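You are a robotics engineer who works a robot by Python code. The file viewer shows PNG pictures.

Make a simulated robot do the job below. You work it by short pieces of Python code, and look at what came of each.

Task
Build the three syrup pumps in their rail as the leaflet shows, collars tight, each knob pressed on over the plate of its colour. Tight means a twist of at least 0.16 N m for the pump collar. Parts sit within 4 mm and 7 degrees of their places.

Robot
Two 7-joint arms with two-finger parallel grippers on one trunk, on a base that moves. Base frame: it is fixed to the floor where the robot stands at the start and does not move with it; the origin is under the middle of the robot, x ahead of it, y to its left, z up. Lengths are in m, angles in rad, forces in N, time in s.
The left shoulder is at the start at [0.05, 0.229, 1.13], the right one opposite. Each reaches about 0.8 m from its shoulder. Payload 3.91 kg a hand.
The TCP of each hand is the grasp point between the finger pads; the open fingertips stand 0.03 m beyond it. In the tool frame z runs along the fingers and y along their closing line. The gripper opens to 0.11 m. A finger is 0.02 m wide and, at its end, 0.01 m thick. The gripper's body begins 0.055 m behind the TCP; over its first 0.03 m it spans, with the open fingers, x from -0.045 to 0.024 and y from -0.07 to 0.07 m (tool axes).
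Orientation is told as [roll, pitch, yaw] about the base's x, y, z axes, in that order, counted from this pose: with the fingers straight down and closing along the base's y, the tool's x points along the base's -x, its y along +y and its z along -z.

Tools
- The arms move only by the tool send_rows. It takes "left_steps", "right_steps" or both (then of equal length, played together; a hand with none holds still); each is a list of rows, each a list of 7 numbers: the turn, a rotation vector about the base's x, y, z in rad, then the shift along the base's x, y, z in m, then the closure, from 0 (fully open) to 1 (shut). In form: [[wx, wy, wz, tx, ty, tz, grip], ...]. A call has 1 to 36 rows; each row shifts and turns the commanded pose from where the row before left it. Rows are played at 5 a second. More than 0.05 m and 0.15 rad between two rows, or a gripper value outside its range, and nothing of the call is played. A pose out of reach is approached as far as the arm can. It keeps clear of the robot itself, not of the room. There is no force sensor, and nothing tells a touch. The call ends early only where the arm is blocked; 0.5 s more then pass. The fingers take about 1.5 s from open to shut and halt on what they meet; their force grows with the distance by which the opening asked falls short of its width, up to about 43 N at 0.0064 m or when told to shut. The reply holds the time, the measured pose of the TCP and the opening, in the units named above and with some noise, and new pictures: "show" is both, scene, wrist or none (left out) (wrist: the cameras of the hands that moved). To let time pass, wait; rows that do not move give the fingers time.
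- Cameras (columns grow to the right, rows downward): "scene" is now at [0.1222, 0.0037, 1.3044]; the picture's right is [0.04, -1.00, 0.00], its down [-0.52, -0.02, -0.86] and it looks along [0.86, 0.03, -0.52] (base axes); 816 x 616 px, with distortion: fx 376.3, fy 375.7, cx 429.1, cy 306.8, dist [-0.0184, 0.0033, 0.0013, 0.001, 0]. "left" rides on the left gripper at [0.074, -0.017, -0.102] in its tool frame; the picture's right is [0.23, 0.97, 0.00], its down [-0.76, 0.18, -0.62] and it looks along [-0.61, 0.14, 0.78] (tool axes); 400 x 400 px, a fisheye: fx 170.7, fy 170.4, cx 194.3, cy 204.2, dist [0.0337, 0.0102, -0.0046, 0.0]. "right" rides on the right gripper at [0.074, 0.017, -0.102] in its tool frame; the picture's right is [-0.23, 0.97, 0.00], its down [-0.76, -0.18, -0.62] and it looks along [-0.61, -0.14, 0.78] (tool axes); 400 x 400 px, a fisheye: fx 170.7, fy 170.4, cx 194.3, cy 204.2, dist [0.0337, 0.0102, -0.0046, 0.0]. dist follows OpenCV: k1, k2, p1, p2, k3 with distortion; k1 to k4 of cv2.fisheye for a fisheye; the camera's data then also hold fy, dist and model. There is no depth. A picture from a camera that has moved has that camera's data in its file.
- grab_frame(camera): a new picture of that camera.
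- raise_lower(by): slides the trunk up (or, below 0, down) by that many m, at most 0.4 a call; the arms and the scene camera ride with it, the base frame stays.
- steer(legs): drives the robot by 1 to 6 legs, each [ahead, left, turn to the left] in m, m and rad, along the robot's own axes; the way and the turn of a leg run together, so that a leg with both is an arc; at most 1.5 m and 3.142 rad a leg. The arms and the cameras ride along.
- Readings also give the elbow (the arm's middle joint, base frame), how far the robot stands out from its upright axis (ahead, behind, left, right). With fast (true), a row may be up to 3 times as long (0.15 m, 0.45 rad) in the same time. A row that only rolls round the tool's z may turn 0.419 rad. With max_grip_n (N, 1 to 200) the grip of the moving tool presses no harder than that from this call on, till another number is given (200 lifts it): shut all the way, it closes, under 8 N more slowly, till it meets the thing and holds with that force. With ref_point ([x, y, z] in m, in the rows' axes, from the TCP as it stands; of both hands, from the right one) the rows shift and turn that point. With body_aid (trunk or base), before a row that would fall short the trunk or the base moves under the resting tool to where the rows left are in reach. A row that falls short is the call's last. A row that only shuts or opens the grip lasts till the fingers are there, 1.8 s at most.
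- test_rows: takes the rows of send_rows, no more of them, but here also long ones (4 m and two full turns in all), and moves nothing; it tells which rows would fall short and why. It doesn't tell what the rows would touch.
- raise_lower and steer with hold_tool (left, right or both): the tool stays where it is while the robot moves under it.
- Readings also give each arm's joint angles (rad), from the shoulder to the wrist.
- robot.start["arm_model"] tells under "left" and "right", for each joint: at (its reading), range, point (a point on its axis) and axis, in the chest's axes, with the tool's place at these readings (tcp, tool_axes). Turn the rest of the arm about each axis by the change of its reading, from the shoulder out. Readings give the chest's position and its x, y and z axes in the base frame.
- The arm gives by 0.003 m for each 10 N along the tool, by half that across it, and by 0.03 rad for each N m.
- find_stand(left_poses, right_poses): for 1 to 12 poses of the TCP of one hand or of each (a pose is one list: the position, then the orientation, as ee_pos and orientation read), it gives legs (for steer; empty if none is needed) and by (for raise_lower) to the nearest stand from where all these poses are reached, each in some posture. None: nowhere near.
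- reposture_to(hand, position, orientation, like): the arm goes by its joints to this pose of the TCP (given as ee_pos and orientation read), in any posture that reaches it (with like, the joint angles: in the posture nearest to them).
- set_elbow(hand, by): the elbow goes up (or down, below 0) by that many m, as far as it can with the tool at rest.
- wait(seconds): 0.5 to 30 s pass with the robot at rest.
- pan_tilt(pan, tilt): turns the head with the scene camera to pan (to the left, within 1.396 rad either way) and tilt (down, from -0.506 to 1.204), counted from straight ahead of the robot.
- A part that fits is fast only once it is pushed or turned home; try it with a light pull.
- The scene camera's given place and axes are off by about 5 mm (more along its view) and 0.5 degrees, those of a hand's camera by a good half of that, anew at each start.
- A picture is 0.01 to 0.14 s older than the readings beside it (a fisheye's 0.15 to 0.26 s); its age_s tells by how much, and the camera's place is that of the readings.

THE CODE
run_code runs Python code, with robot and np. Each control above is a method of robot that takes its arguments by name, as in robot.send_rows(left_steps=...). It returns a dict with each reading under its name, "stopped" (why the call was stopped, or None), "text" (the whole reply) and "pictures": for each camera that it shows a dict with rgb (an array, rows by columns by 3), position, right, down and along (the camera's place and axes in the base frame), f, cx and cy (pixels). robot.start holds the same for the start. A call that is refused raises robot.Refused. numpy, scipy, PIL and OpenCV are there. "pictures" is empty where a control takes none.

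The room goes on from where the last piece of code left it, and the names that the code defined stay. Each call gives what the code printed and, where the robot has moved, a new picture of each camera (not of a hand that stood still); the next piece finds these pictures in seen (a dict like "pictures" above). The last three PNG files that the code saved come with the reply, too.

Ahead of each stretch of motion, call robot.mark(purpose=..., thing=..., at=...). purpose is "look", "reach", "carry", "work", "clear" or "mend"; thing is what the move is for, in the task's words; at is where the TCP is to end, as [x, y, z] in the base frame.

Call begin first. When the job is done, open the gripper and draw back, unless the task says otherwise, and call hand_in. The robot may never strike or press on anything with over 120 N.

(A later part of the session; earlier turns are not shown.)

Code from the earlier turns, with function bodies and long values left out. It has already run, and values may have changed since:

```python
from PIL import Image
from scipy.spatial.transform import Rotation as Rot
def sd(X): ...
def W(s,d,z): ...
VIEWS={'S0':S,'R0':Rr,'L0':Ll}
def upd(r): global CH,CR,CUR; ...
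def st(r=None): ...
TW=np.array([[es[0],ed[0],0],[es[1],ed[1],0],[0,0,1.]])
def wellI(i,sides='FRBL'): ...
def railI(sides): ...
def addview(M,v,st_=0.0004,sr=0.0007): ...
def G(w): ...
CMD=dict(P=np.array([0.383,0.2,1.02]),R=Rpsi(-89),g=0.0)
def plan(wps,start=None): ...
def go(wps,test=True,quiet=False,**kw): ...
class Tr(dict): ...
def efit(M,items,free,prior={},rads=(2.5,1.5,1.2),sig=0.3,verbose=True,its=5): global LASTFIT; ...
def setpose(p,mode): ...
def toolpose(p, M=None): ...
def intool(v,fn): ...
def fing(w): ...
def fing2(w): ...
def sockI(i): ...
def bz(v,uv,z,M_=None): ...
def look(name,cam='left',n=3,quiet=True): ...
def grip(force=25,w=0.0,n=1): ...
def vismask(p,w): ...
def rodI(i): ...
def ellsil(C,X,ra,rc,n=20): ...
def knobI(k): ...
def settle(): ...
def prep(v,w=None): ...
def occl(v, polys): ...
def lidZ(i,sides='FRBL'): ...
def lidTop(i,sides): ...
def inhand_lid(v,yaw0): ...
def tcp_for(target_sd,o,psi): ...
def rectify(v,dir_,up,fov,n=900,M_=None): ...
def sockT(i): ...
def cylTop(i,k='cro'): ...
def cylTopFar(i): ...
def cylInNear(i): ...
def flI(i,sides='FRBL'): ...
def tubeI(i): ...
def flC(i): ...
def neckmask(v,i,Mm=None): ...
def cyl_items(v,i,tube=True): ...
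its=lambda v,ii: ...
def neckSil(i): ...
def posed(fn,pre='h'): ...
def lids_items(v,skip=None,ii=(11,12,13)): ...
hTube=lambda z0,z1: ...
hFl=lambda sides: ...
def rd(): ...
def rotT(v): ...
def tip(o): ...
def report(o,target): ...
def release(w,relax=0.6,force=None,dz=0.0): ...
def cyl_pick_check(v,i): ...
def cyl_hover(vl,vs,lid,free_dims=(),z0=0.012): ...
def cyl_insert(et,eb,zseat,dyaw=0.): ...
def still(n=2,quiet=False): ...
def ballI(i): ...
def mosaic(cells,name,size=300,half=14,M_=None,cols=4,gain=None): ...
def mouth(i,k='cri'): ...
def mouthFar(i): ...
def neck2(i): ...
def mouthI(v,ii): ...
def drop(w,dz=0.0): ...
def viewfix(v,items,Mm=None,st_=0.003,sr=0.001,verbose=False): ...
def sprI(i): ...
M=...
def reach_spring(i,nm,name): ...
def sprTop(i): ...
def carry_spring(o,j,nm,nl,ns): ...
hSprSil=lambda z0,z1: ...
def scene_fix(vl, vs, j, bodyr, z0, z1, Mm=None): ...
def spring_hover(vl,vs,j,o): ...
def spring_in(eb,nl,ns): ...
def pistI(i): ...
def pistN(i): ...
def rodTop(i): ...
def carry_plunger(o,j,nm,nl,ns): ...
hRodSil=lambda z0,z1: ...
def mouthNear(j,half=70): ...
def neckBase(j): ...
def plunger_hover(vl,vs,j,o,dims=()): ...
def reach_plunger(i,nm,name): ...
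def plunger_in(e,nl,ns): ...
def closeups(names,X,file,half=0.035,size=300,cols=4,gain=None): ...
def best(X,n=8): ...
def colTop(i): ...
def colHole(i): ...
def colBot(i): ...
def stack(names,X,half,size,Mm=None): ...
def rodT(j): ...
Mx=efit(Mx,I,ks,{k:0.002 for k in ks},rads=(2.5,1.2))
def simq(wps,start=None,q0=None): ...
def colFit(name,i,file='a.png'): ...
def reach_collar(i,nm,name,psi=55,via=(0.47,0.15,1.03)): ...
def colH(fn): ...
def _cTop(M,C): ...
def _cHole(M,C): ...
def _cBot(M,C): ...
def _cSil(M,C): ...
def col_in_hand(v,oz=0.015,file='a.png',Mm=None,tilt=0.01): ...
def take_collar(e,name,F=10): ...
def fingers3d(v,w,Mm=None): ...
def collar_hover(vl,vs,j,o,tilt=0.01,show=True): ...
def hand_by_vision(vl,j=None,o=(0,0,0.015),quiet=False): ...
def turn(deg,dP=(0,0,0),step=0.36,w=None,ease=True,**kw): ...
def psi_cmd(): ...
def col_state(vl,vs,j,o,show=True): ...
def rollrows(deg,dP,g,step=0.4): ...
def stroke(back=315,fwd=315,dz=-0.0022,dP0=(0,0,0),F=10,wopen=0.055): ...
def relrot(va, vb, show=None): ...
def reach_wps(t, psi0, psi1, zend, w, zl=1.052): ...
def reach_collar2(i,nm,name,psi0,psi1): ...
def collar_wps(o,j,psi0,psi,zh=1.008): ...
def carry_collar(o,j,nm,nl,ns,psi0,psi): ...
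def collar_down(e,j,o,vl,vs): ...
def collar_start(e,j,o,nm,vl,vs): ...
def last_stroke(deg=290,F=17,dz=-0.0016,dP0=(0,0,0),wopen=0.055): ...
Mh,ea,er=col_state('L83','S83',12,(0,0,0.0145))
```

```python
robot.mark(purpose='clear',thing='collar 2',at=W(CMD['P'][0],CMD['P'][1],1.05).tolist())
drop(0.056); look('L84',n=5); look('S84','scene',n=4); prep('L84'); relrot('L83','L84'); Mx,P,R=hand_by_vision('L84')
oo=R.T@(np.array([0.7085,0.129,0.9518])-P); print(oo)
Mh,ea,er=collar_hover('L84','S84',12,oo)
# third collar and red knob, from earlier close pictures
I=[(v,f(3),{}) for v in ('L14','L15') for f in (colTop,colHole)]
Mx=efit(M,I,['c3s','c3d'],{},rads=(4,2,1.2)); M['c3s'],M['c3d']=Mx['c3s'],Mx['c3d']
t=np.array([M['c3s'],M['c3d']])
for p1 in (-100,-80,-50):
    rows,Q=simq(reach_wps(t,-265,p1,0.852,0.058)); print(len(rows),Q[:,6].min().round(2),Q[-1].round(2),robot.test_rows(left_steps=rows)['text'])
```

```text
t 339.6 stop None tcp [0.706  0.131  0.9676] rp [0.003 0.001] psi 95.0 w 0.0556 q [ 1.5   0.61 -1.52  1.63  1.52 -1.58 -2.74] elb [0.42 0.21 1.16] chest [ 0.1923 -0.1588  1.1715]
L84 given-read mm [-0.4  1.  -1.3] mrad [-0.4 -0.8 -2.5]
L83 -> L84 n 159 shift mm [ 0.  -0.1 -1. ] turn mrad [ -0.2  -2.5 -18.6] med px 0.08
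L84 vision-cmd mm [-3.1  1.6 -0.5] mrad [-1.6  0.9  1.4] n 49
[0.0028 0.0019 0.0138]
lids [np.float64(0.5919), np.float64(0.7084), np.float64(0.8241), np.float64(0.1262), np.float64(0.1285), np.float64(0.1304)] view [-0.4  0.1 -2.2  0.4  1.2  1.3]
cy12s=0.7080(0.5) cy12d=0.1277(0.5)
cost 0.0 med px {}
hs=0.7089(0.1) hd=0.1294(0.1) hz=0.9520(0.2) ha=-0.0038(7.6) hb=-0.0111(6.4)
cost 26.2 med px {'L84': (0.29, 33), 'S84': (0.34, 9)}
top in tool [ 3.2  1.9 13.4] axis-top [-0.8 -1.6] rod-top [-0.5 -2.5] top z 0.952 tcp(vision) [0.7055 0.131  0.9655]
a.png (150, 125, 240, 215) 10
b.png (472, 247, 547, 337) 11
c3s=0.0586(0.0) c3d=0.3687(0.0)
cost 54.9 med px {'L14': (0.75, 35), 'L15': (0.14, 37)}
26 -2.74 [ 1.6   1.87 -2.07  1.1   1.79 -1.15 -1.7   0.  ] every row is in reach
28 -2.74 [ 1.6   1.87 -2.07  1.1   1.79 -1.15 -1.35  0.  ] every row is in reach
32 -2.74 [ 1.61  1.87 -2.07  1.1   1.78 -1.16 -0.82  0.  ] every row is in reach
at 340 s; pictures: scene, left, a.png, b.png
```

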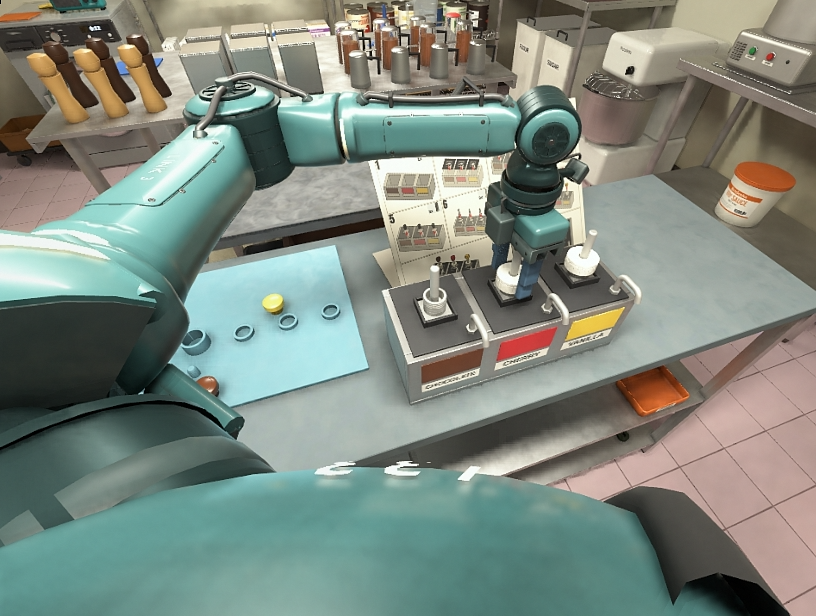

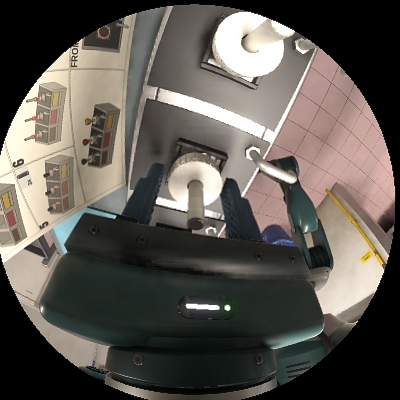

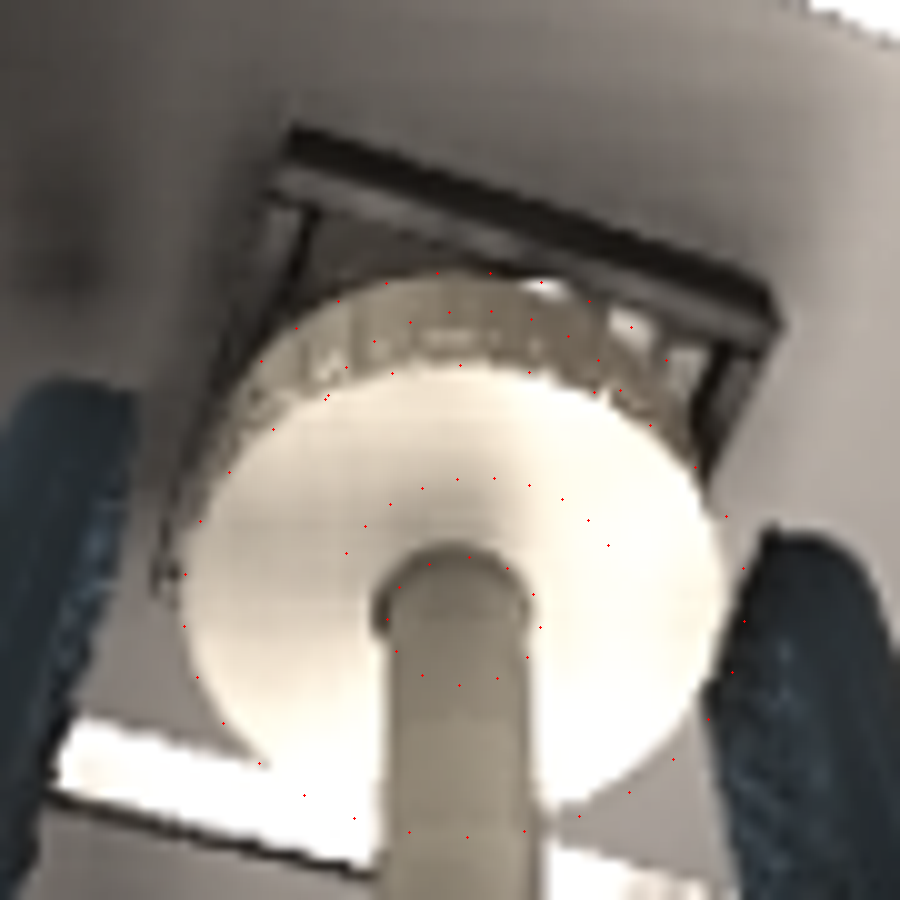

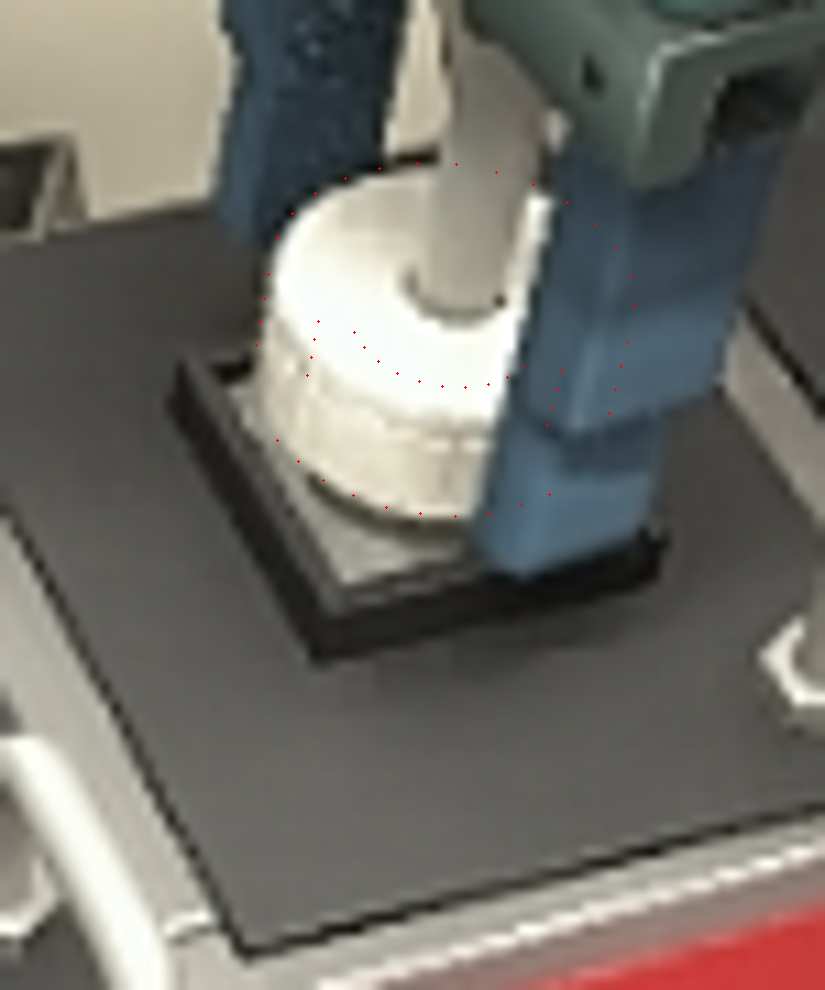

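```python
t=np.array([M['c3s'],M['c3d']])
rows,Q=simq(reach_wps(t,-265,-140,0.852,0.058)); print(len(rows),Q[:,6].round(2))
e,o=reach_collar2(3,'collar 3','L85',-265,-140)
```

```text
25 [-2.74 -2.67 -2.58 -2.48 -2.39 -2.27 -2.15 -2.06 -1.98 -1.94 -1.94 -1.97 -2.02 -2.06 -2.11 -2.15 -2.18 -2.21 -2.24 -2.27 -2.3  -2.34 -2.36 -2.37 -2.38 -2.4 ]
rows 25 cmd [0.0589 0.3687 0.852 ] err mm [-0.4  1.1  2.7]
t 345.0 stop None tcp [0.0586 0.3698 0.8547] rp [ 0.002 -0.002] psi -140.03 w 0.058 q [ 1.53  1.87 -2.    1.1   1.81 -1.16 -2.4 ] elb [0.06 0.09 1.16] chest [ 0.1916 -0.1593  1.1651]
after rest: err mm [-0.6  0.6  2.8] rp [0.002, 0.0]
L85 given-read mm [-0.7 -2.4 -0.8] mrad [ 1.  -1.9 -0.1]
c3s=0.0583(0.1) c3d=0.3692(0.1)
cost 9.8 med px {'L85': (0.18, 36)}
c3s=0.0585(0.1) c3d=0.3690(0.1) coz=0.8156(0.3)
cost 15.3 med px {'L85': (0.21, 46)}
in tool mm [-0.3 -0.2 39.2] collar-tcp [  0.2  -0.3 -39.2]
a.png (130, 110, 260, 220) 7
at 346 s; pictures: scene, left, a.png
```

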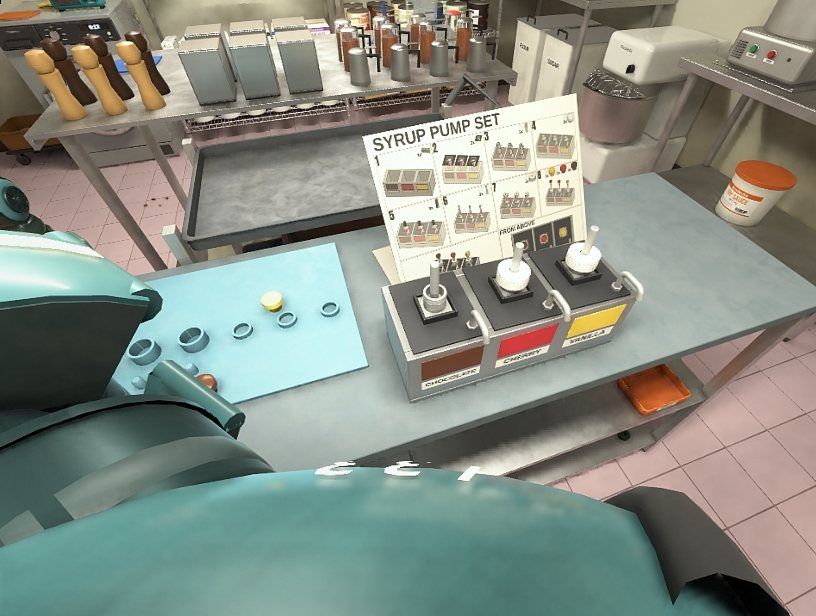

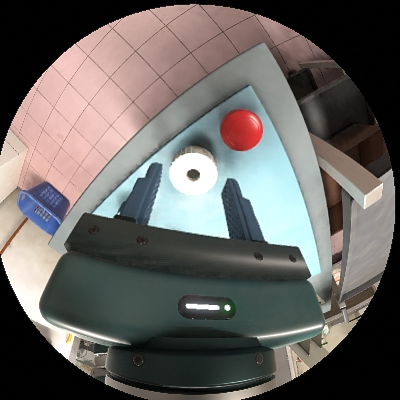

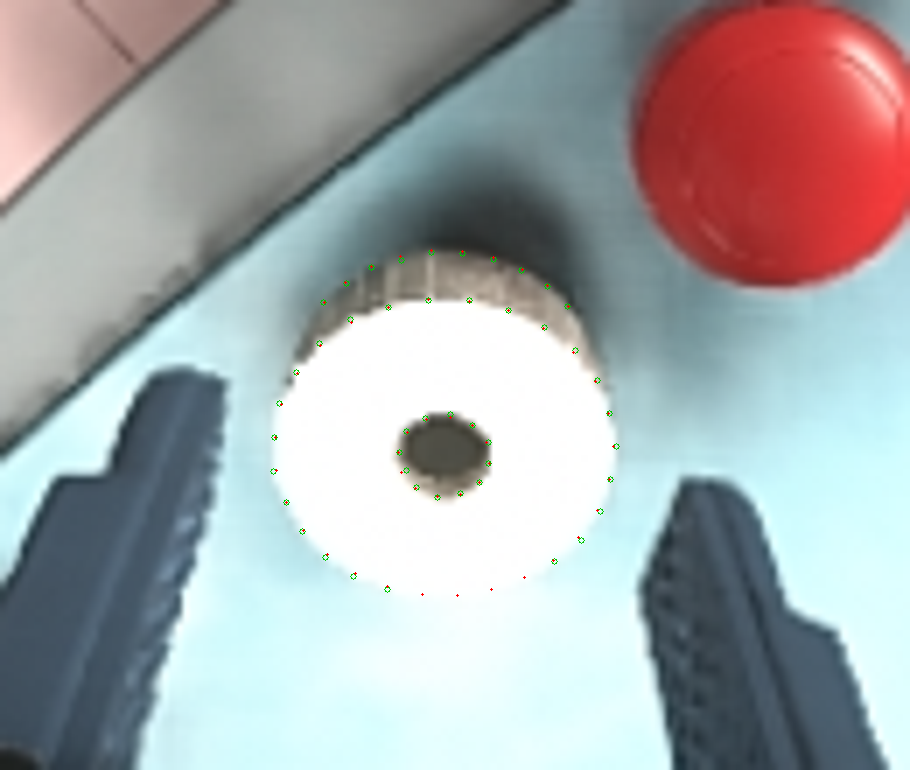

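```python
o,Mh=take_collar(e+[0,0,0.0012],'L86')
assert 0.042<CUR['left_width']<0.047 and abs(o[0])<0.0015
carry_collar(o,11,'collar 3','L87','S87',-140,46)
Mh,ea,er=collar_hover('L87','S87',11,o)
```

```text
rows 3 cmd [0.0591 0.3684 0.829 ] err mm [-1.8  0.8  3.4]
t 346.6 stop None tcp [0.0573 0.3692 0.8324] rp [0.002 0.   ] psi -140.03 w 0.0539 q [ 1.55  1.83 -2.12  1.06  1.88 -1.08 -2.43] elb [0.07 0.1  1.16] chest [ 0.1915 -0.1592  1.1651]
t 347.7 stop None tcp [0.0574 0.3693 0.8324] rp [0.002 0.   ] psi -140.03 w 0.0427 q [ 1.55  1.83 -2.12  1.06  1.88 -1.08 -2.43] elb [0.07 0.1  1.16] chest [ 0.1915 -0.1593  1.1651]
L86 given-read mm [-0.8 -0.8  0.7] mrad [ 1.9  0.3 -0.8]
hs=0.0584(0.2) hd=0.3685(0.1) hz=0.8171(0.4) ha=-0.0014(6.7) hb=0.0026(7.2)
cost 9.9 med px {'L86': (0.19, 38)}
top centre in tool mm [-1.3  0.2 15.3] tilt -0.001 0.003
a.png (140, 125, 250, 220) 8
max q7 2.77 end [ 1.48  0.94 -1.3   2.04  1.61 -1.77  2.76  0.  ] 29
rows 29 cmd [0.5932 0.1267 1.0233] err mm [0.3 2.3 1.5]
t 353.9 stop None tcp [0.5935 0.129  1.0248] rp [ 0.001 -0.002] psi 45.78 w 0.0425 q [ 1.51  0.95 -1.35  2.04  1.62 -1.74  2.76] elb [0.31 0.22 1.16] chest [ 0.1925 -0.1608  1.171 ]
after rest: err mm [0.6 2.3 2. ] rp [0.001, -0.002]
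L87 given-read mm [-2.1  2.5 -2. ] mrad [ 1.4 -1.5  0.7]
lids [np.float64(0.5914), np.float64(0.7086), np.float64(0.8245), np.float64(0.1262), np.float64(0.1284), np.float64(0.1305)] view [-0.7 -0.9  1.5 -1.   1.   3.6]
cy11s=0.5907(0.1) cy11d=0.1261(0.1)
cost 17.8 med px {'L87': (0.46, 17), 'S87': (0.22, 18)}
hs=0.5919(0.1) hd=0.1285(0.1) hz=1.0117(0.3) ha=0.0014(6.9) hb=-0.0034(6.0)
cost 16.4 med px {'L87': (0.23, 36), 'S87': (0.26, 7)}
top in tool [-1.1  0.2 15.2] axis-top [-1.2 -2.4] rod-top [-1.9 -2.4] top z 1.0117 tcp(vision) [0.5928 0.1278 1.0268]
a.png (150, 125, 240, 215) 10
b.png (395, 232, 470, 322) 11
at 354 s; pictures: scene, left, a.png, b.png
```

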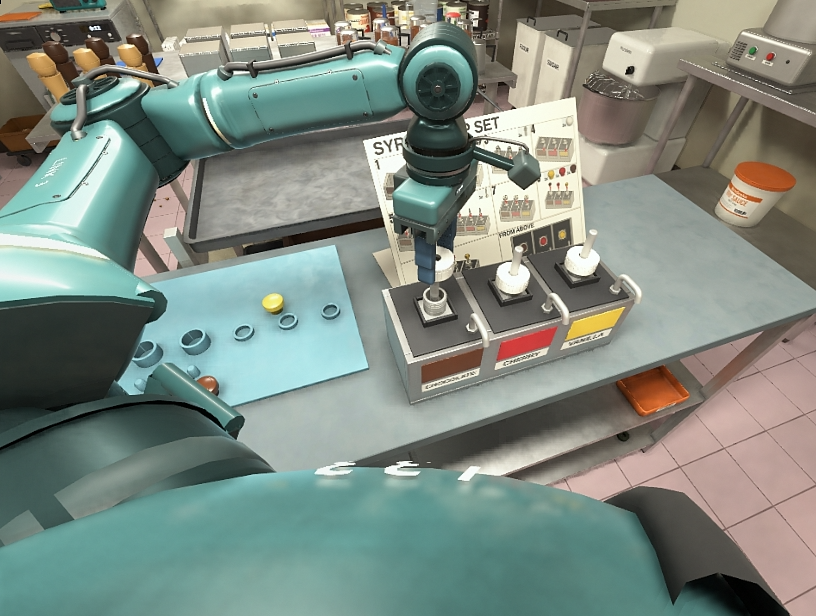

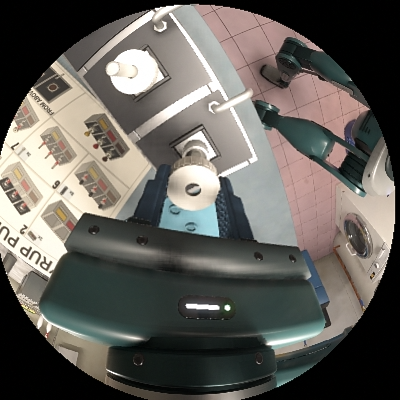

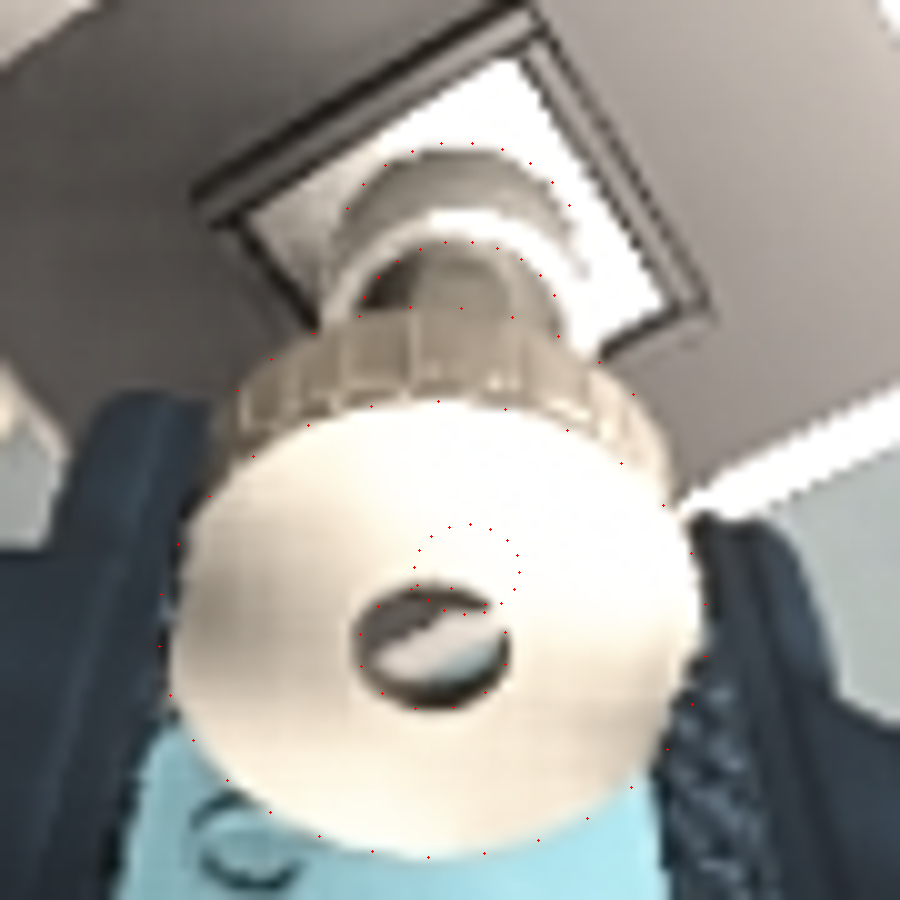

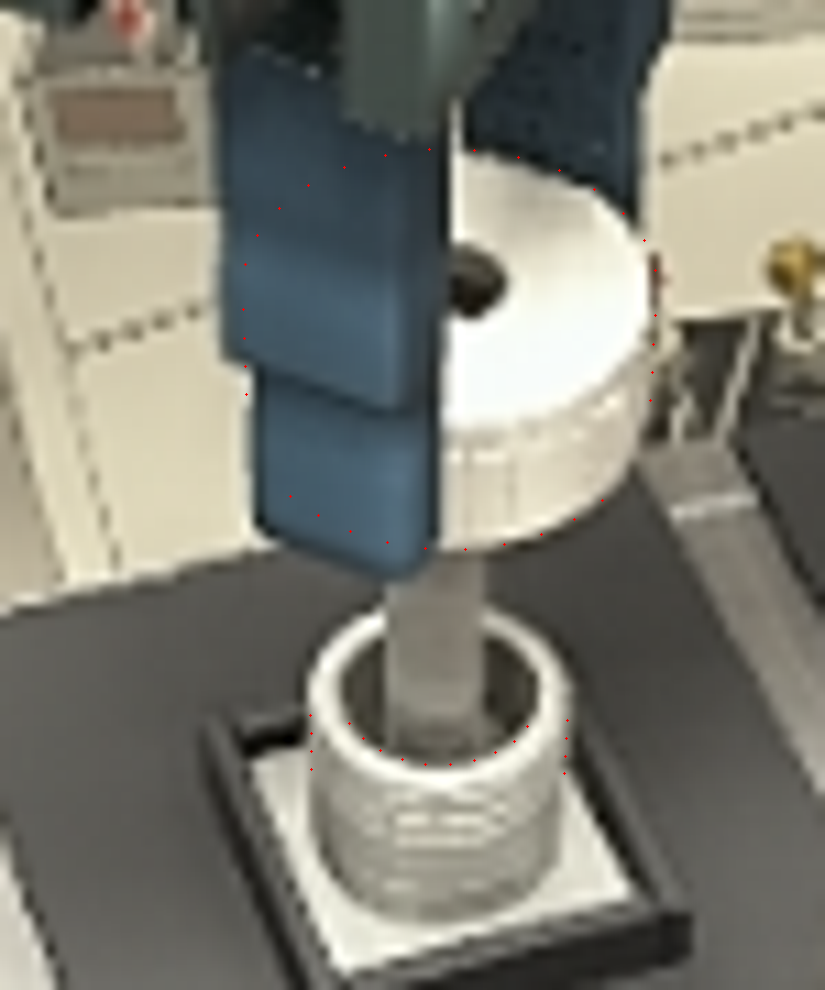

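```python
Pn=CMD['P']+[-0.0015,-0.0022,0]
go([dict(P=Pn+[0,0,-0.003],v=0.003,b=0.001),dict(P=Pn+[0,0,-0.016],v=0.004,b=0.003),dict(P=(Pn[0],Pn[1],0.990),v=0.008)]); still(1)
Mh,ea,er=col_state('L88','S88',11,o)
```

```text
rows 7 cmd [0.5917 0.1245 0.99  ] err mm [-1.7  1.6  3. ]
t 356.2 stop None tcp [0.59   0.1262 0.993 ] rp [-0.001 -0.002] psi 45.67 w 0.0425 q [ 1.44  0.96 -1.38  2.06  1.54 -1.68  2.76] elb [0.31 0.22 1.15] chest [ 0.1926 -0.1608  1.171 ]
after rest: err mm [-1.7  1.5  2.9] rp [0.0, -0.002]
L88 given-read mm [-0.7  0.8 -0.5] mrad [ 1.6 -0.3 -1.4]
L88 vision-cmd mm [-1.1  1.4  2.2] mrad [ 0.4  4.2 -3.2] n 49
psi cmd 46.0
lids [np.float64(0.5914), np.float64(0.7086), np.float64(0.8244), np.float64(0.1262), np.float64(0.1284), np.float64(0.1305)] view [ 0.2 -0.3 -0.2 -0.4  0.7  2.6]
cy11s=0.5908(0.2) cy11d=0.1266(0.2)
cost 0.5 med px {'L88': (0.09, 8)}
hs=0.5890(0.1) hd=0.1264(0.2) hz=0.9773(0.3) ha=0.0037(7.3) hb=-0.0025(6.4)
cost 18.9 med px {'L88': (0.29, 32), 'S88': (0.28, 7)}
top in tool [-1.3  0.  15.4] axis-top [1.8 0.1] rod-top [1.  0.2] top z 0.9773 tcp(vision) [0.59   0.1256 0.9928]
a.png (150, 125, 240, 215) 10
b.png (393, 253, 468, 343) 11
at 356 s; pictures: scene, left, a.png, b.png
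```

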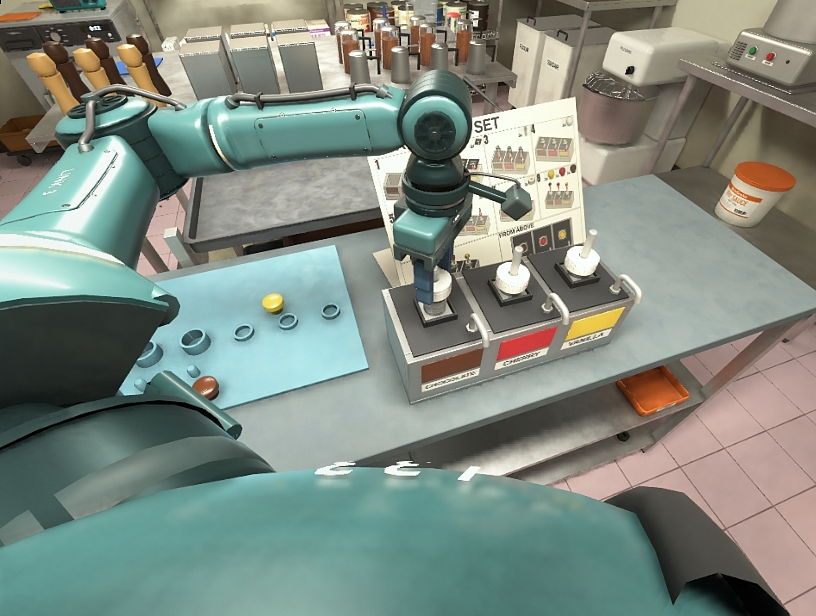

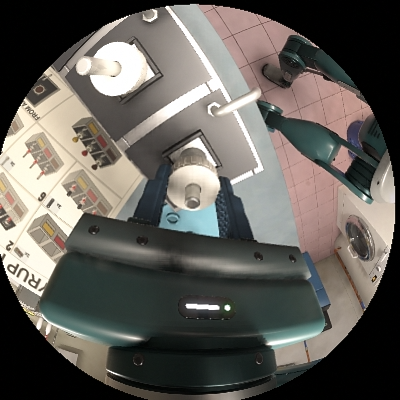

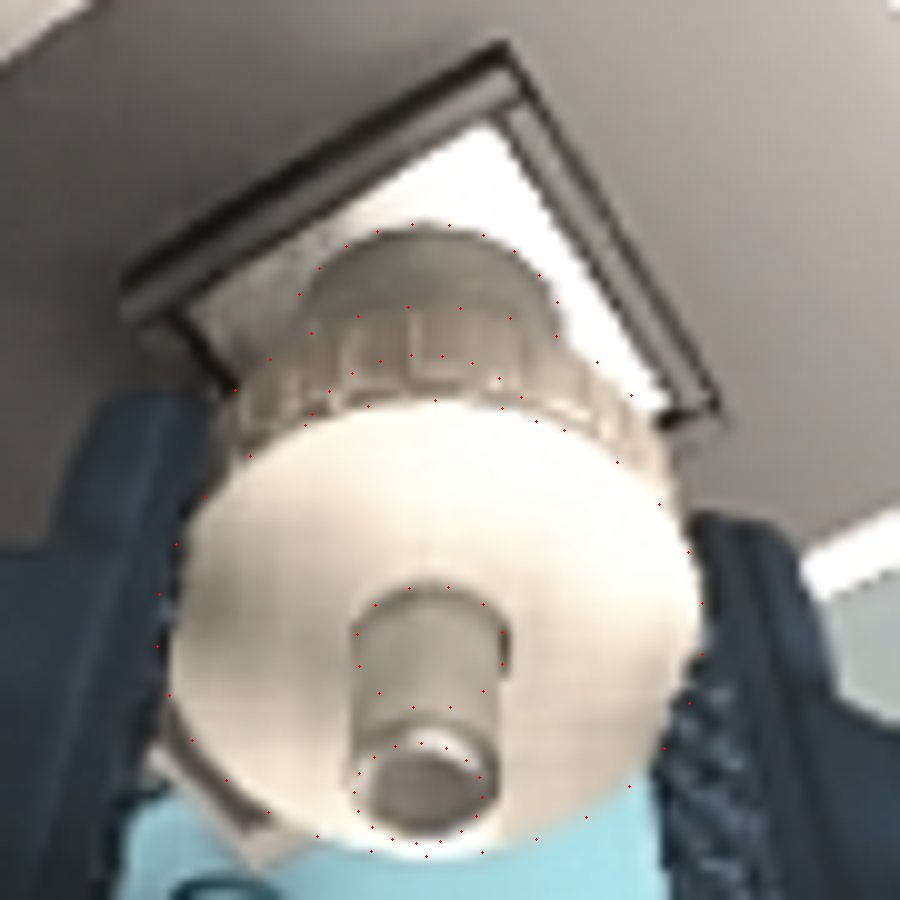

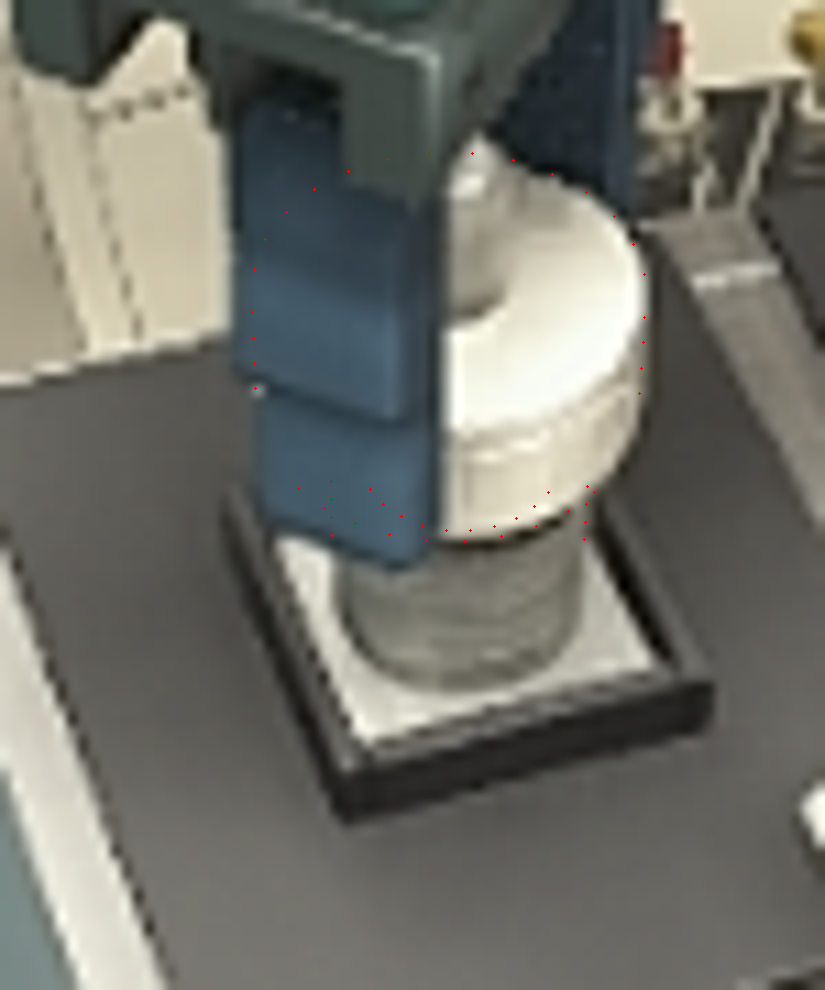

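```python
CMD['P']=CMD['P']+[0,0.001,0.002]   # book-keeping only: the hand has stood this much off my record since the last collar
def turn_about(deg,o,step=0.36):
    A=np.radians(deg); n=int(np.ceil(abs(A)/step))+1; s_=np.ones(n); s_[0]=s_[-1]=0.5; s_/=s_.sum()
    v=CMD['R']@np.array([o[0],0,0]); rows=[]; tot=np.zeros(3)
    for f in s_:
        v2=Rot.from_rotvec([0,0,A*f]).as_matrix()@v; rows.append([0,0,float(A*f),*map(float,v-v2),1.0]); tot+=v-v2; v=v2
    t=robot.test_rows(left_steps=rows); assert 'every row is in reach' in t['text'],t['text']
    r=upd(robot.send_rows(left_steps=rows)); CMD.update(P=CMD['P']+TW.T@tot,R=Rot.from_rotvec([0,0,A]).as_matrix()@CMD['R']); st(); return TW.T@v
Pn=CMD['P']+[0.0015,0.0001,0]
go([dict(P=Pn+[0,0,-0.006],v=0.005,b=0.002),dict(P=(Pn[0],Pn[1],0.957+o[2]),v=0.005)])
z=sd(CUR['left_ee_pos'])[2]-o[2]; print('collar top by reading',z.round(4)); assert z<0.9635
robot.mark(purpose='work',thing='collar 3',at=W(0.591,0.1265,0.966).tolist())
try: ecc=turn_about(-315,o)
except robot.Refused as ex:
    print('refused',ex); ecc=TW.T@CMD['R']@np.array([o[0],0,0]); turn(-315,(ecc[0],ecc[1],0)); ecc=np.zeros(3)
still(1); Mh,ea,er=col_state('L89','S89',11,o); print(ecc)
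```

```text
rows 4 cmd [0.5932 0.1256 0.9723] err mm [-0.5 -0.5  3.7]
t 357.5 stop None tcp [0.5926 0.1252 0.976 ] rp [-0.001 -0.003] psi 45.78 w 0.0425 q [ 1.4   0.96 -1.4   2.06  1.5  -1.65  2.76] elb [0.31 0.22 1.14] chest [ 0.1921 -0.1607  1.1712]
collar top by reading 0.9607
t 361.3 stop None tcp [0.5928 0.1261 0.9739] rp [-0.003  0.002] psi 90.76 w 0.0423 q [ 1.44  0.96 -1.45  2.05  1.51 -1.62 -2.74] elb [0.31 0.22 1.15] chest [ 0.193  -0.1597  1.1739]
after rest: err mm [-0.7 -0.5  1.6] rp [-0.003, 0.0]
L89 given-read mm [-0.9  0.1  1.1] mrad [-1.5 -1.6 -2.8]
L89 vision-cmd mm [-0.4 -0.1  1.5] mrad [ 3.3  2.4 -4.1] n 45
psi cmd 91.0
lids [np.float64(0.5915), np.float64(0.7085), np.float64(0.8244), np.float64(0.1262), np.float64(0.1286), np.float64(0.1302)] view [-0.3  0.2 -0.   0.1  0.5  1.5]
cy11s=0.5916(0.5) cy11d=0.1266(0.5)
cost 0.0 med px {}
hs=0.5912(0.1) hd=0.1261(0.1) hz=0.9589(0.2) ha=0.0033(7.8) hb=-0.0027(5.9)
cost 14.0 med px {'L89': (0.19, 31), 'S89': (0.18, 4)}
top in tool [-1.3  0.  15. ] axis-top [0.4 0.5] rod-top [-0.4  0.5] top z 0.9589 tcp(vision) [0.5925 0.1261 0.9739]
a.png (150, 125, 240, 215) 10
b.png (394, 264, 469, 354) 11
[-0.0013 -0.     -0.    ]
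at 362 s; pictures: scene, left, a.png, b.png
```

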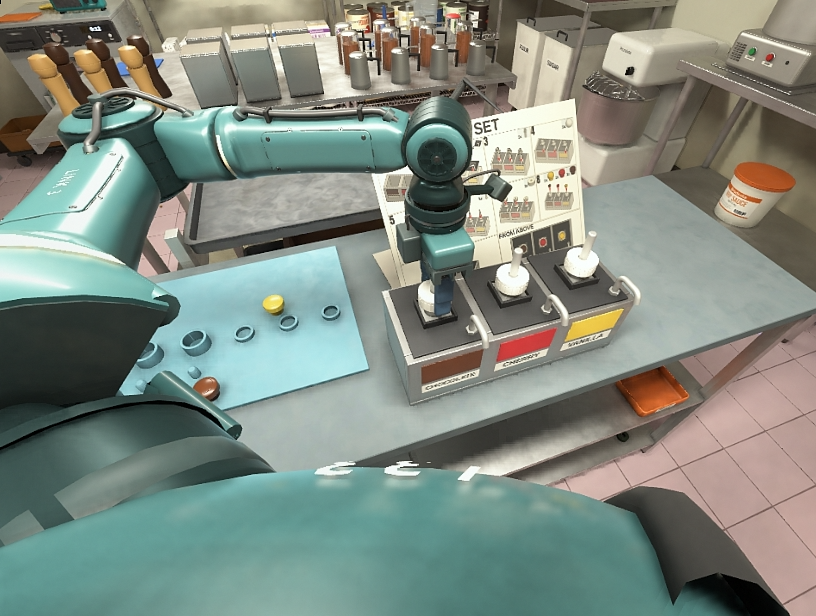

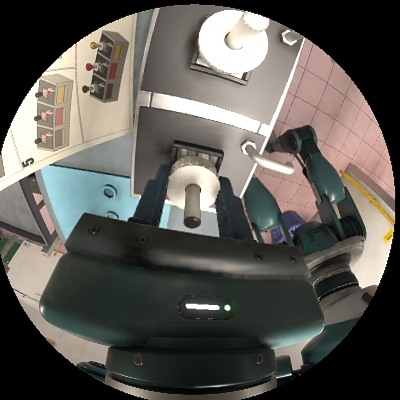

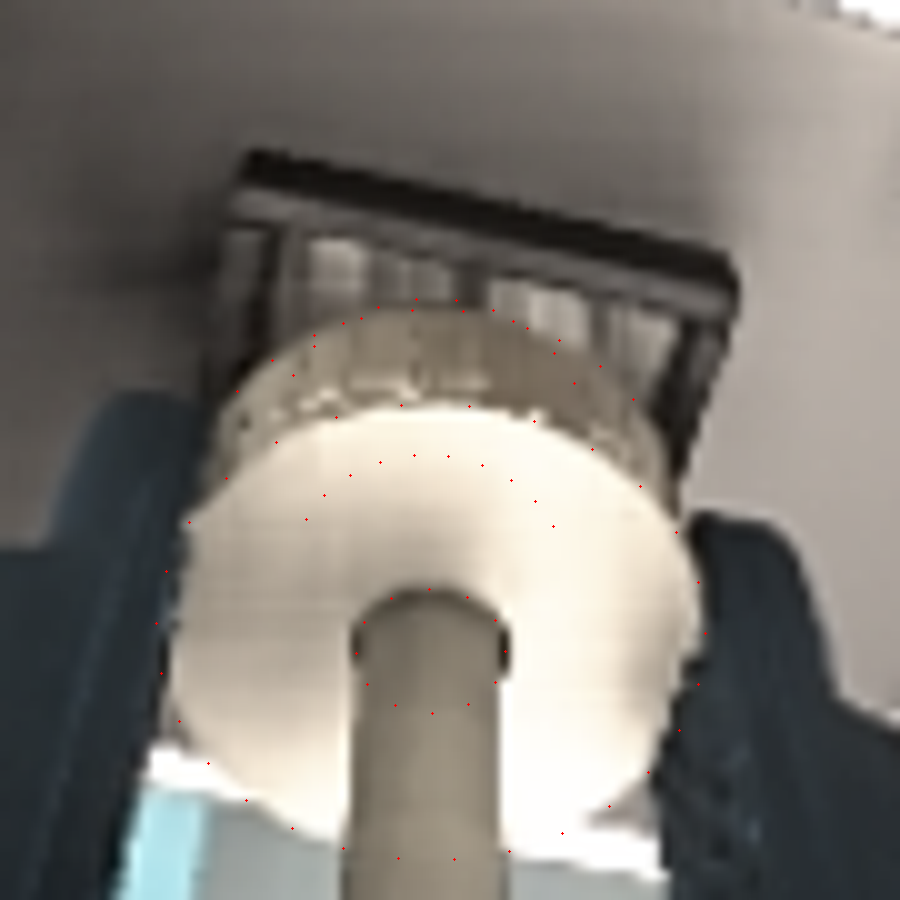

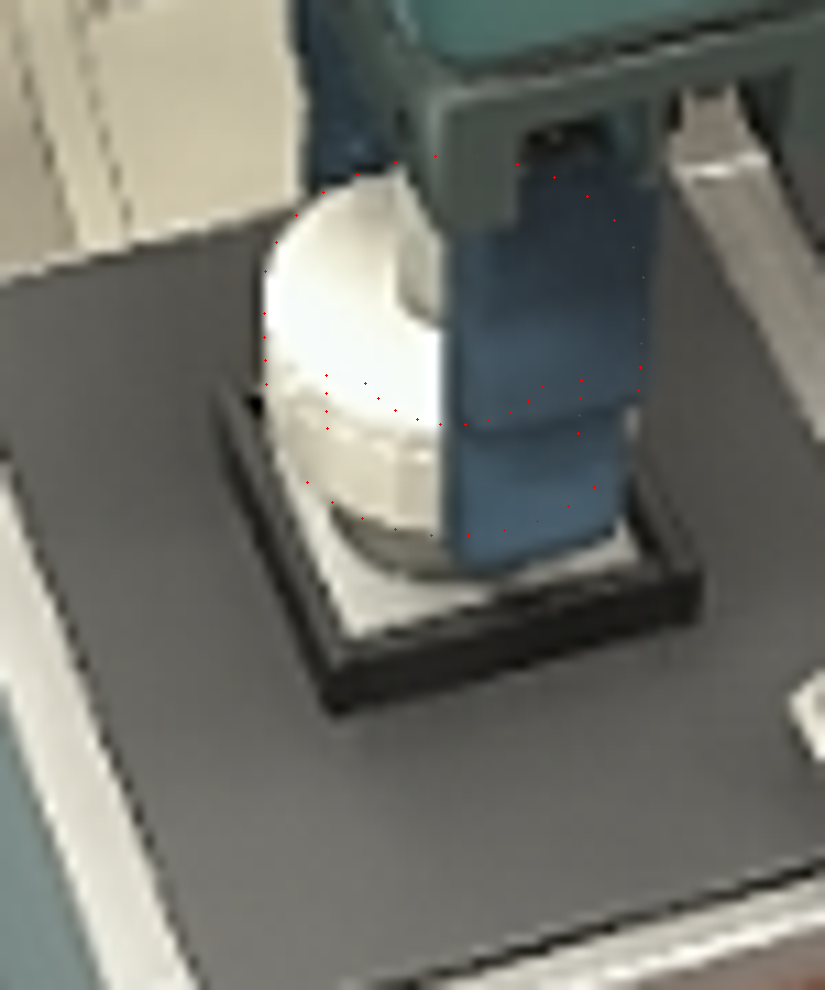

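```python
robot.mark(purpose='work',thing='collar 3',at=W(0.5913,0.1263,0.966).tolist())
stroke(dz=-0.0022,dP0=(-0.0012,0.0,0))
Mh,ea,er=col_state('L90','S90',11,(0,0,0.0145),show=False); assert 0.955<Mh['hz']<0.9578
stroke(dz=-0.0022)
Mh,ea,er=col_state('L91','S91',11,(0,0,0.0148),show=False); assert 0.9525<Mh['hz']<0.9554
last_stroke(F=15); still(1)
look('L92',n=5); look('S92','scene',n=4); prep('L92'); relrot('L91','L92'); Mx,P,R=hand_by_vision('L92')
oo=R.T@(np.array([Mh['hs'],Mh['hd'],0.9518])-P); print(oo)
Mh,ea,er=collar_hover('L92','S92',11,oo)
```

```text
t 370.4 stop None tcp [0.5906 0.1274 0.9693] rp [-0.001 -0.001] psi 90.42 w 0.0425 q [ 1.47  0.97 -1.48  2.06  1.53 -1.61 -2.75] elb [0.31 0.22 1.15] chest [ 0.1928 -0.1597  1.1672]
L90 given-read mm [-0.5  0.9 -2.3] mrad [ 0.8  0.5 -2.8]
L90 vision-cmd mm [-1.2  0.4 -1. ] mrad [ 1.6  2.4 -3.4] n 40
psi cmd 91.0
lids [np.float64(0.5917), np.float64(0.7084), np.float64(0.8243), np.float64(0.1266), np.float64(0.1281), np.float64(0.1303)] view [ 0.1 -0.1 -0.4  0.1  0.2  2.7]
cy11s=0.5916(0.5) cy11d=0.1266(0.5)
cost 0.0 med px {}
hs=0.5903(0.1) hd=0.1270(0.1) hz=0.9532(0.2) ha=0.0027(7.6) hb=-0.0107(5.5)
cost 13.8 med px {'L90': (0.19, 31), 'S90': (0.33, 3)}
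top in tool [-0.3  0.1 15.7] axis-top [ 1.2 -0.4] rod-top [ 0.5 -0.3] top z 0.9532 tcp(vision) [0.5907 0.1271 0.9689]
Traceback (most recent call last):
  File "code130", line 3, in <module>
    Mh,ea,er=col_state('L90','S90',11,(0,0,0.0145),show=False); assert 0.955<Mh['hz']<0.9578
                                                                       ^^^^^^^^^^^^^^^^^^^^^
AssertionError
at 370 s; pictures: scene
```

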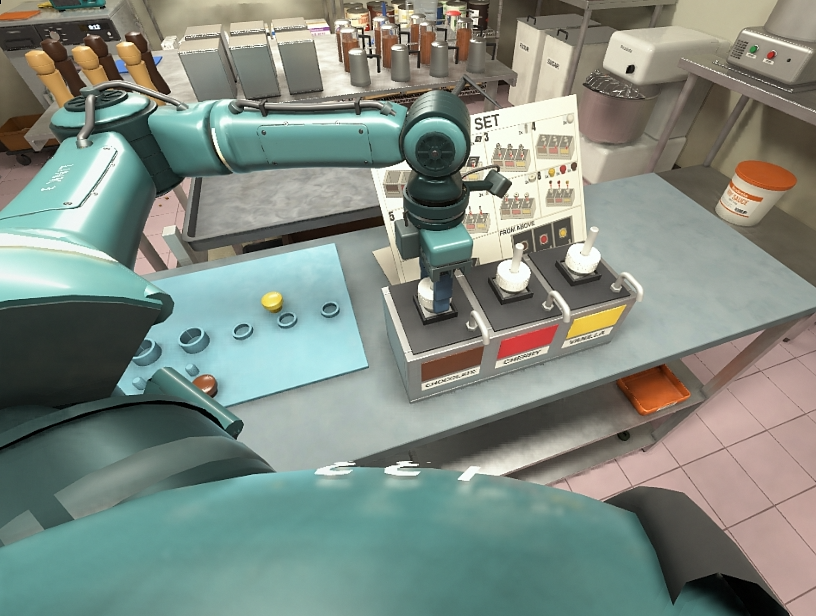

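```python
Mh,ea,er=collar_hover('L90','S90',11,(0,0,0.013)); relrot('L89','L90')
a=np.concatenate([np.array(Image.fromarray(VIEWS[v]['rgb']).crop((405,270,465,335)).resize((540,585),Image.BICUBIC)) for v in ('S89','S90')],1); Image.fromarray(a).save('c.png')
```

```text
lids [np.float64(0.5917), np.float64(0.7084), np.float64(0.8243), np.float64(0.1266), np.float64(0.1281), np.float64(0.1303)] view [ 0.1 -0.1 -0.4  0.1  0.2  2.7]
cy11s=0.5916(0.5) cy11d=0.1266(0.5)
cost 0.0 med px {}
hs=0.5909(0.1) hd=0.1272(0.1) hz=0.9547(0.3) ha=0.0006(7.8) hb=-0.0056(5.9)
cost 22.5 med px {'L90': (0.38, 31), 'S90': (0.57, 3)}
top in tool [ 0.3 -0.1 14.2] axis-top [ 0.6 -0.6] rod-top [-0.1 -0.6] top z 0.9547 tcp(vision) [0.5907 0.1271 0.9689]
a.png (150, 125, 240, 215) 10
b.png (394, 262, 469, 352) 11
L89 -> L90 n 145 shift mm [-1.6  3.6 -2.7] turn mrad [-3.3  0.5 21.3] med px 0.1
at 370 s; pictures: a.png, b.png, c.png
```

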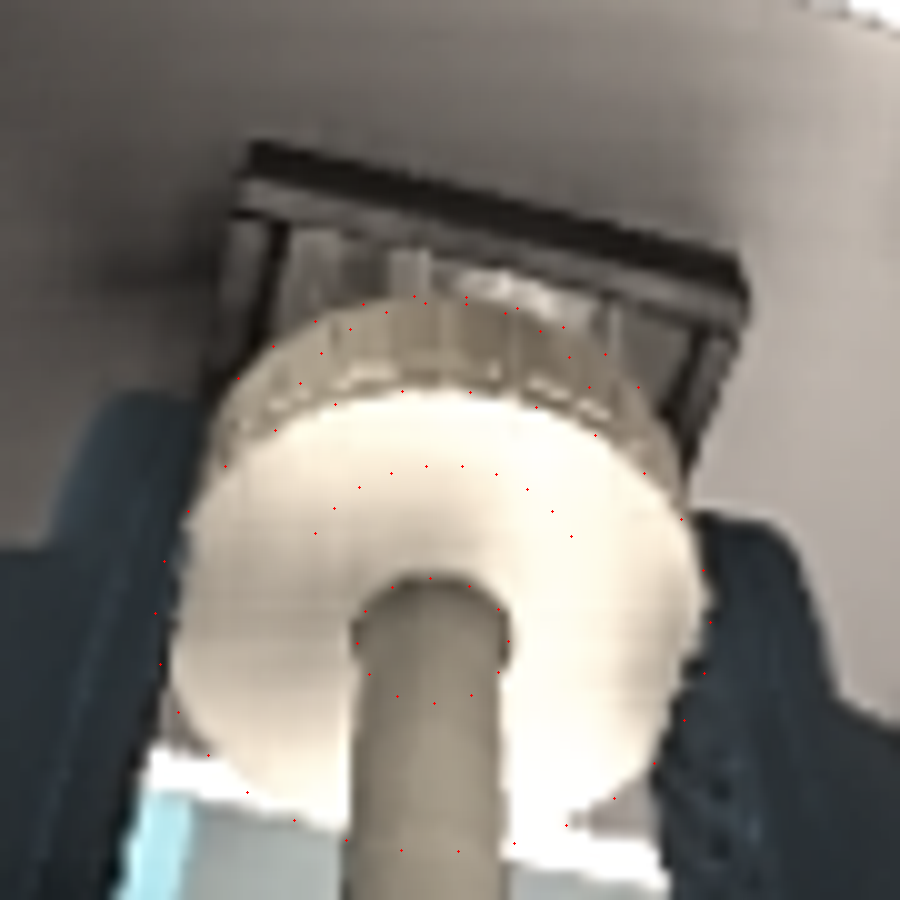

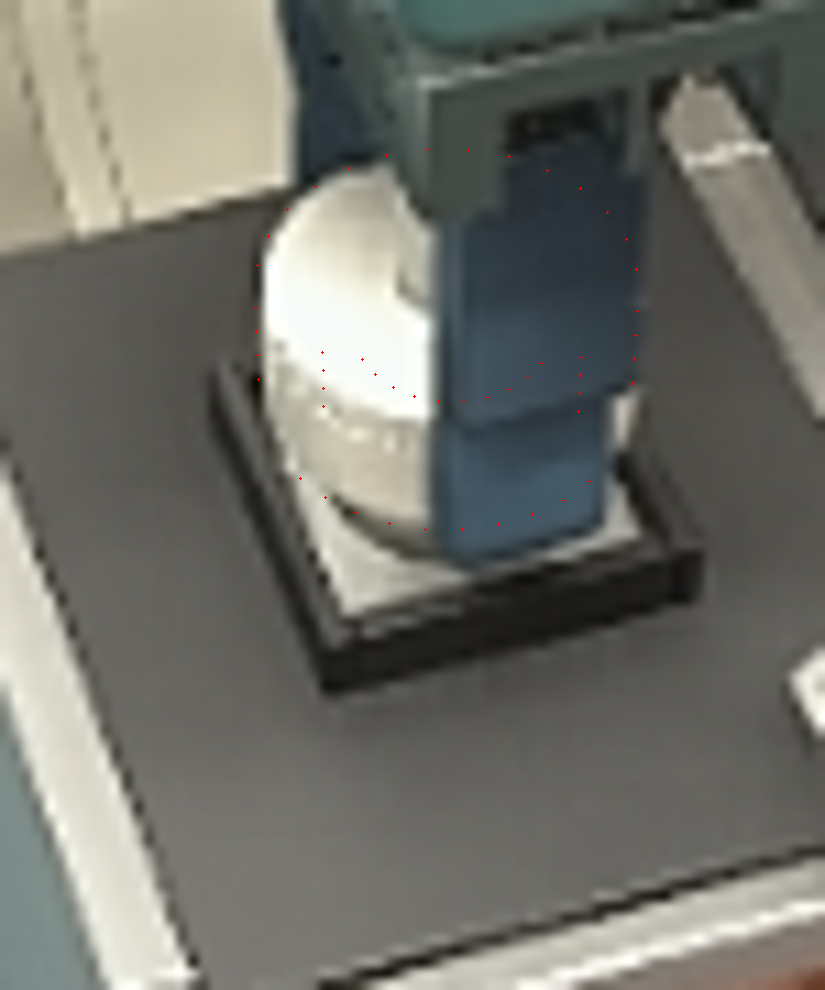

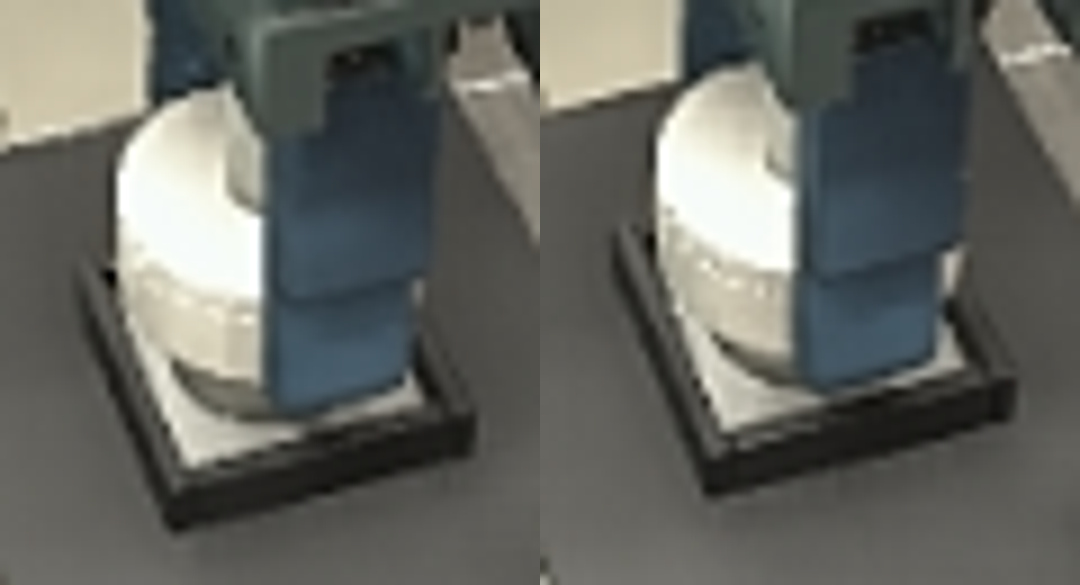

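```python
stroke(dz=-0.0020,dP0=(0.0003,-0.0003,0.0005)); still(1)
Mh,ea,er=col_state('L91','S91',11,(0,0,0.0145),show=False); assert 0.9522<Mh['hz']<0.9558
last_stroke(F=15); still(1)
look('L92',n=5); look('S92','scene',n=4); prep('L92'); relrot('L91','L92'); Mx,P,R=hand_by_vision('L92')
oo=R.T@(np.array([Mh['hs'],Mh['hd'],0.9518])-P); print(oo)
Mh,ea,er=collar_hover('L92','S92',11,oo)
```

```text
t 380.1 stop None tcp [0.5918 0.1276 0.9693] rp [0.002 0.002] psi 90.99 w 0.0424 q [ 1.45  0.97 -1.46  2.05  1.52 -1.61 -2.74] elb [0.3  0.22 1.15] chest [ 0.1928 -0.1593  1.1687]
after rest: err mm [-0.8  1.4  0.8] rp [0.002, 0.002]
L91 given-read mm [-2.2  0.5 -0.7] mrad [-0.1 -0.  -2.6]
L91 vision-cmd mm [-0.8  1.2  0. ] mrad [-2.1 -3.5  2.4] n 41
psi cmd 91.0
lids [np.float64(0.5917), np.float64(0.7084), np.float64(0.8243), np.float64(0.1267), np.float64(0.1281), np.float64(0.1302)] view [-0.2 -0.2 -0.1 -0.   0.3  1.7]
cy11s=0.5916(0.5) cy11d=0.1266(0.5)
cost 0.0 med px {}
hs=0.5921(0.1) hd=0.1270(0.1) hz=0.9543(0.2) ha=-0.0026(7.9) hb=-0.0073(6.2)
cost 17.8 med px {'L91': (0.31, 28), 'S91': (0.16, 3)}
top in tool [ 0.3  0.2 15. ] axis-top [-0.5 -0.4] rod-top [-1.2 -0.4] top z 0.9543 tcp(vision) [0.5917 0.1273 0.9693]
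t 389.1 stop None tcp [0.5912 0.1274 0.9701] rp [ 0.003 -0.005] psi 90.7 w 0.043 q [ 1.43  0.97 -1.44  2.05  1.51 -1.62 -2.75] elb [0.31 0.22 1.15] chest [ 0.1915 -0.1593  1.1712]
after rest: err mm [-1.4  1.1  3. ] rp [0.001, -0.005]
L92 given-read mm [-1.5  0.8  0.2] mrad [-1.4  0.9  0.1]
L91 -> L92 n 127 shift mm [-0.6 -1.6 -0.7] turn mrad [ 0.6  4.3 -4.3] med px 0.06
L92 vision-cmd mm [-2.4  0.   3.1] mrad [-0.9  6.3  3.7] n 47
[ 0.002  -0.0007  0.0183]
lids [np.float64(0.5923), np.float64(0.7081), np.float64(0.8241), np.float64(0.1261), np.float64(0.1284), np.float64(0.1306)] view [-1.1 -0.8 -0.4 -0.   0.4  3.7]
cy11s=0.5916(0.5) cy11d=0.1266(0.5)
cost 0.0 med px {}
hs=0.5916(0.1) hd=0.1260(0.1) hz=0.9506(0.2) ha=0.0008(7.5) hb=0.0012(5.9)
cost 11.7 med px {'L92': (0.17, 30), 'S92': (0.25, 3)}
top in tool [ 1.6  0.3 19. ] axis-top [-0.   0.6] rod-top [-0.8  0.6] top z 0.9506 tcp(vision) [0.5901 0.1263 0.9697]
a.png (150, 125, 240, 215) 10
b.png (395, 267, 470, 357) 11
at 390 s; pictures: scene, a.png, b.png
```

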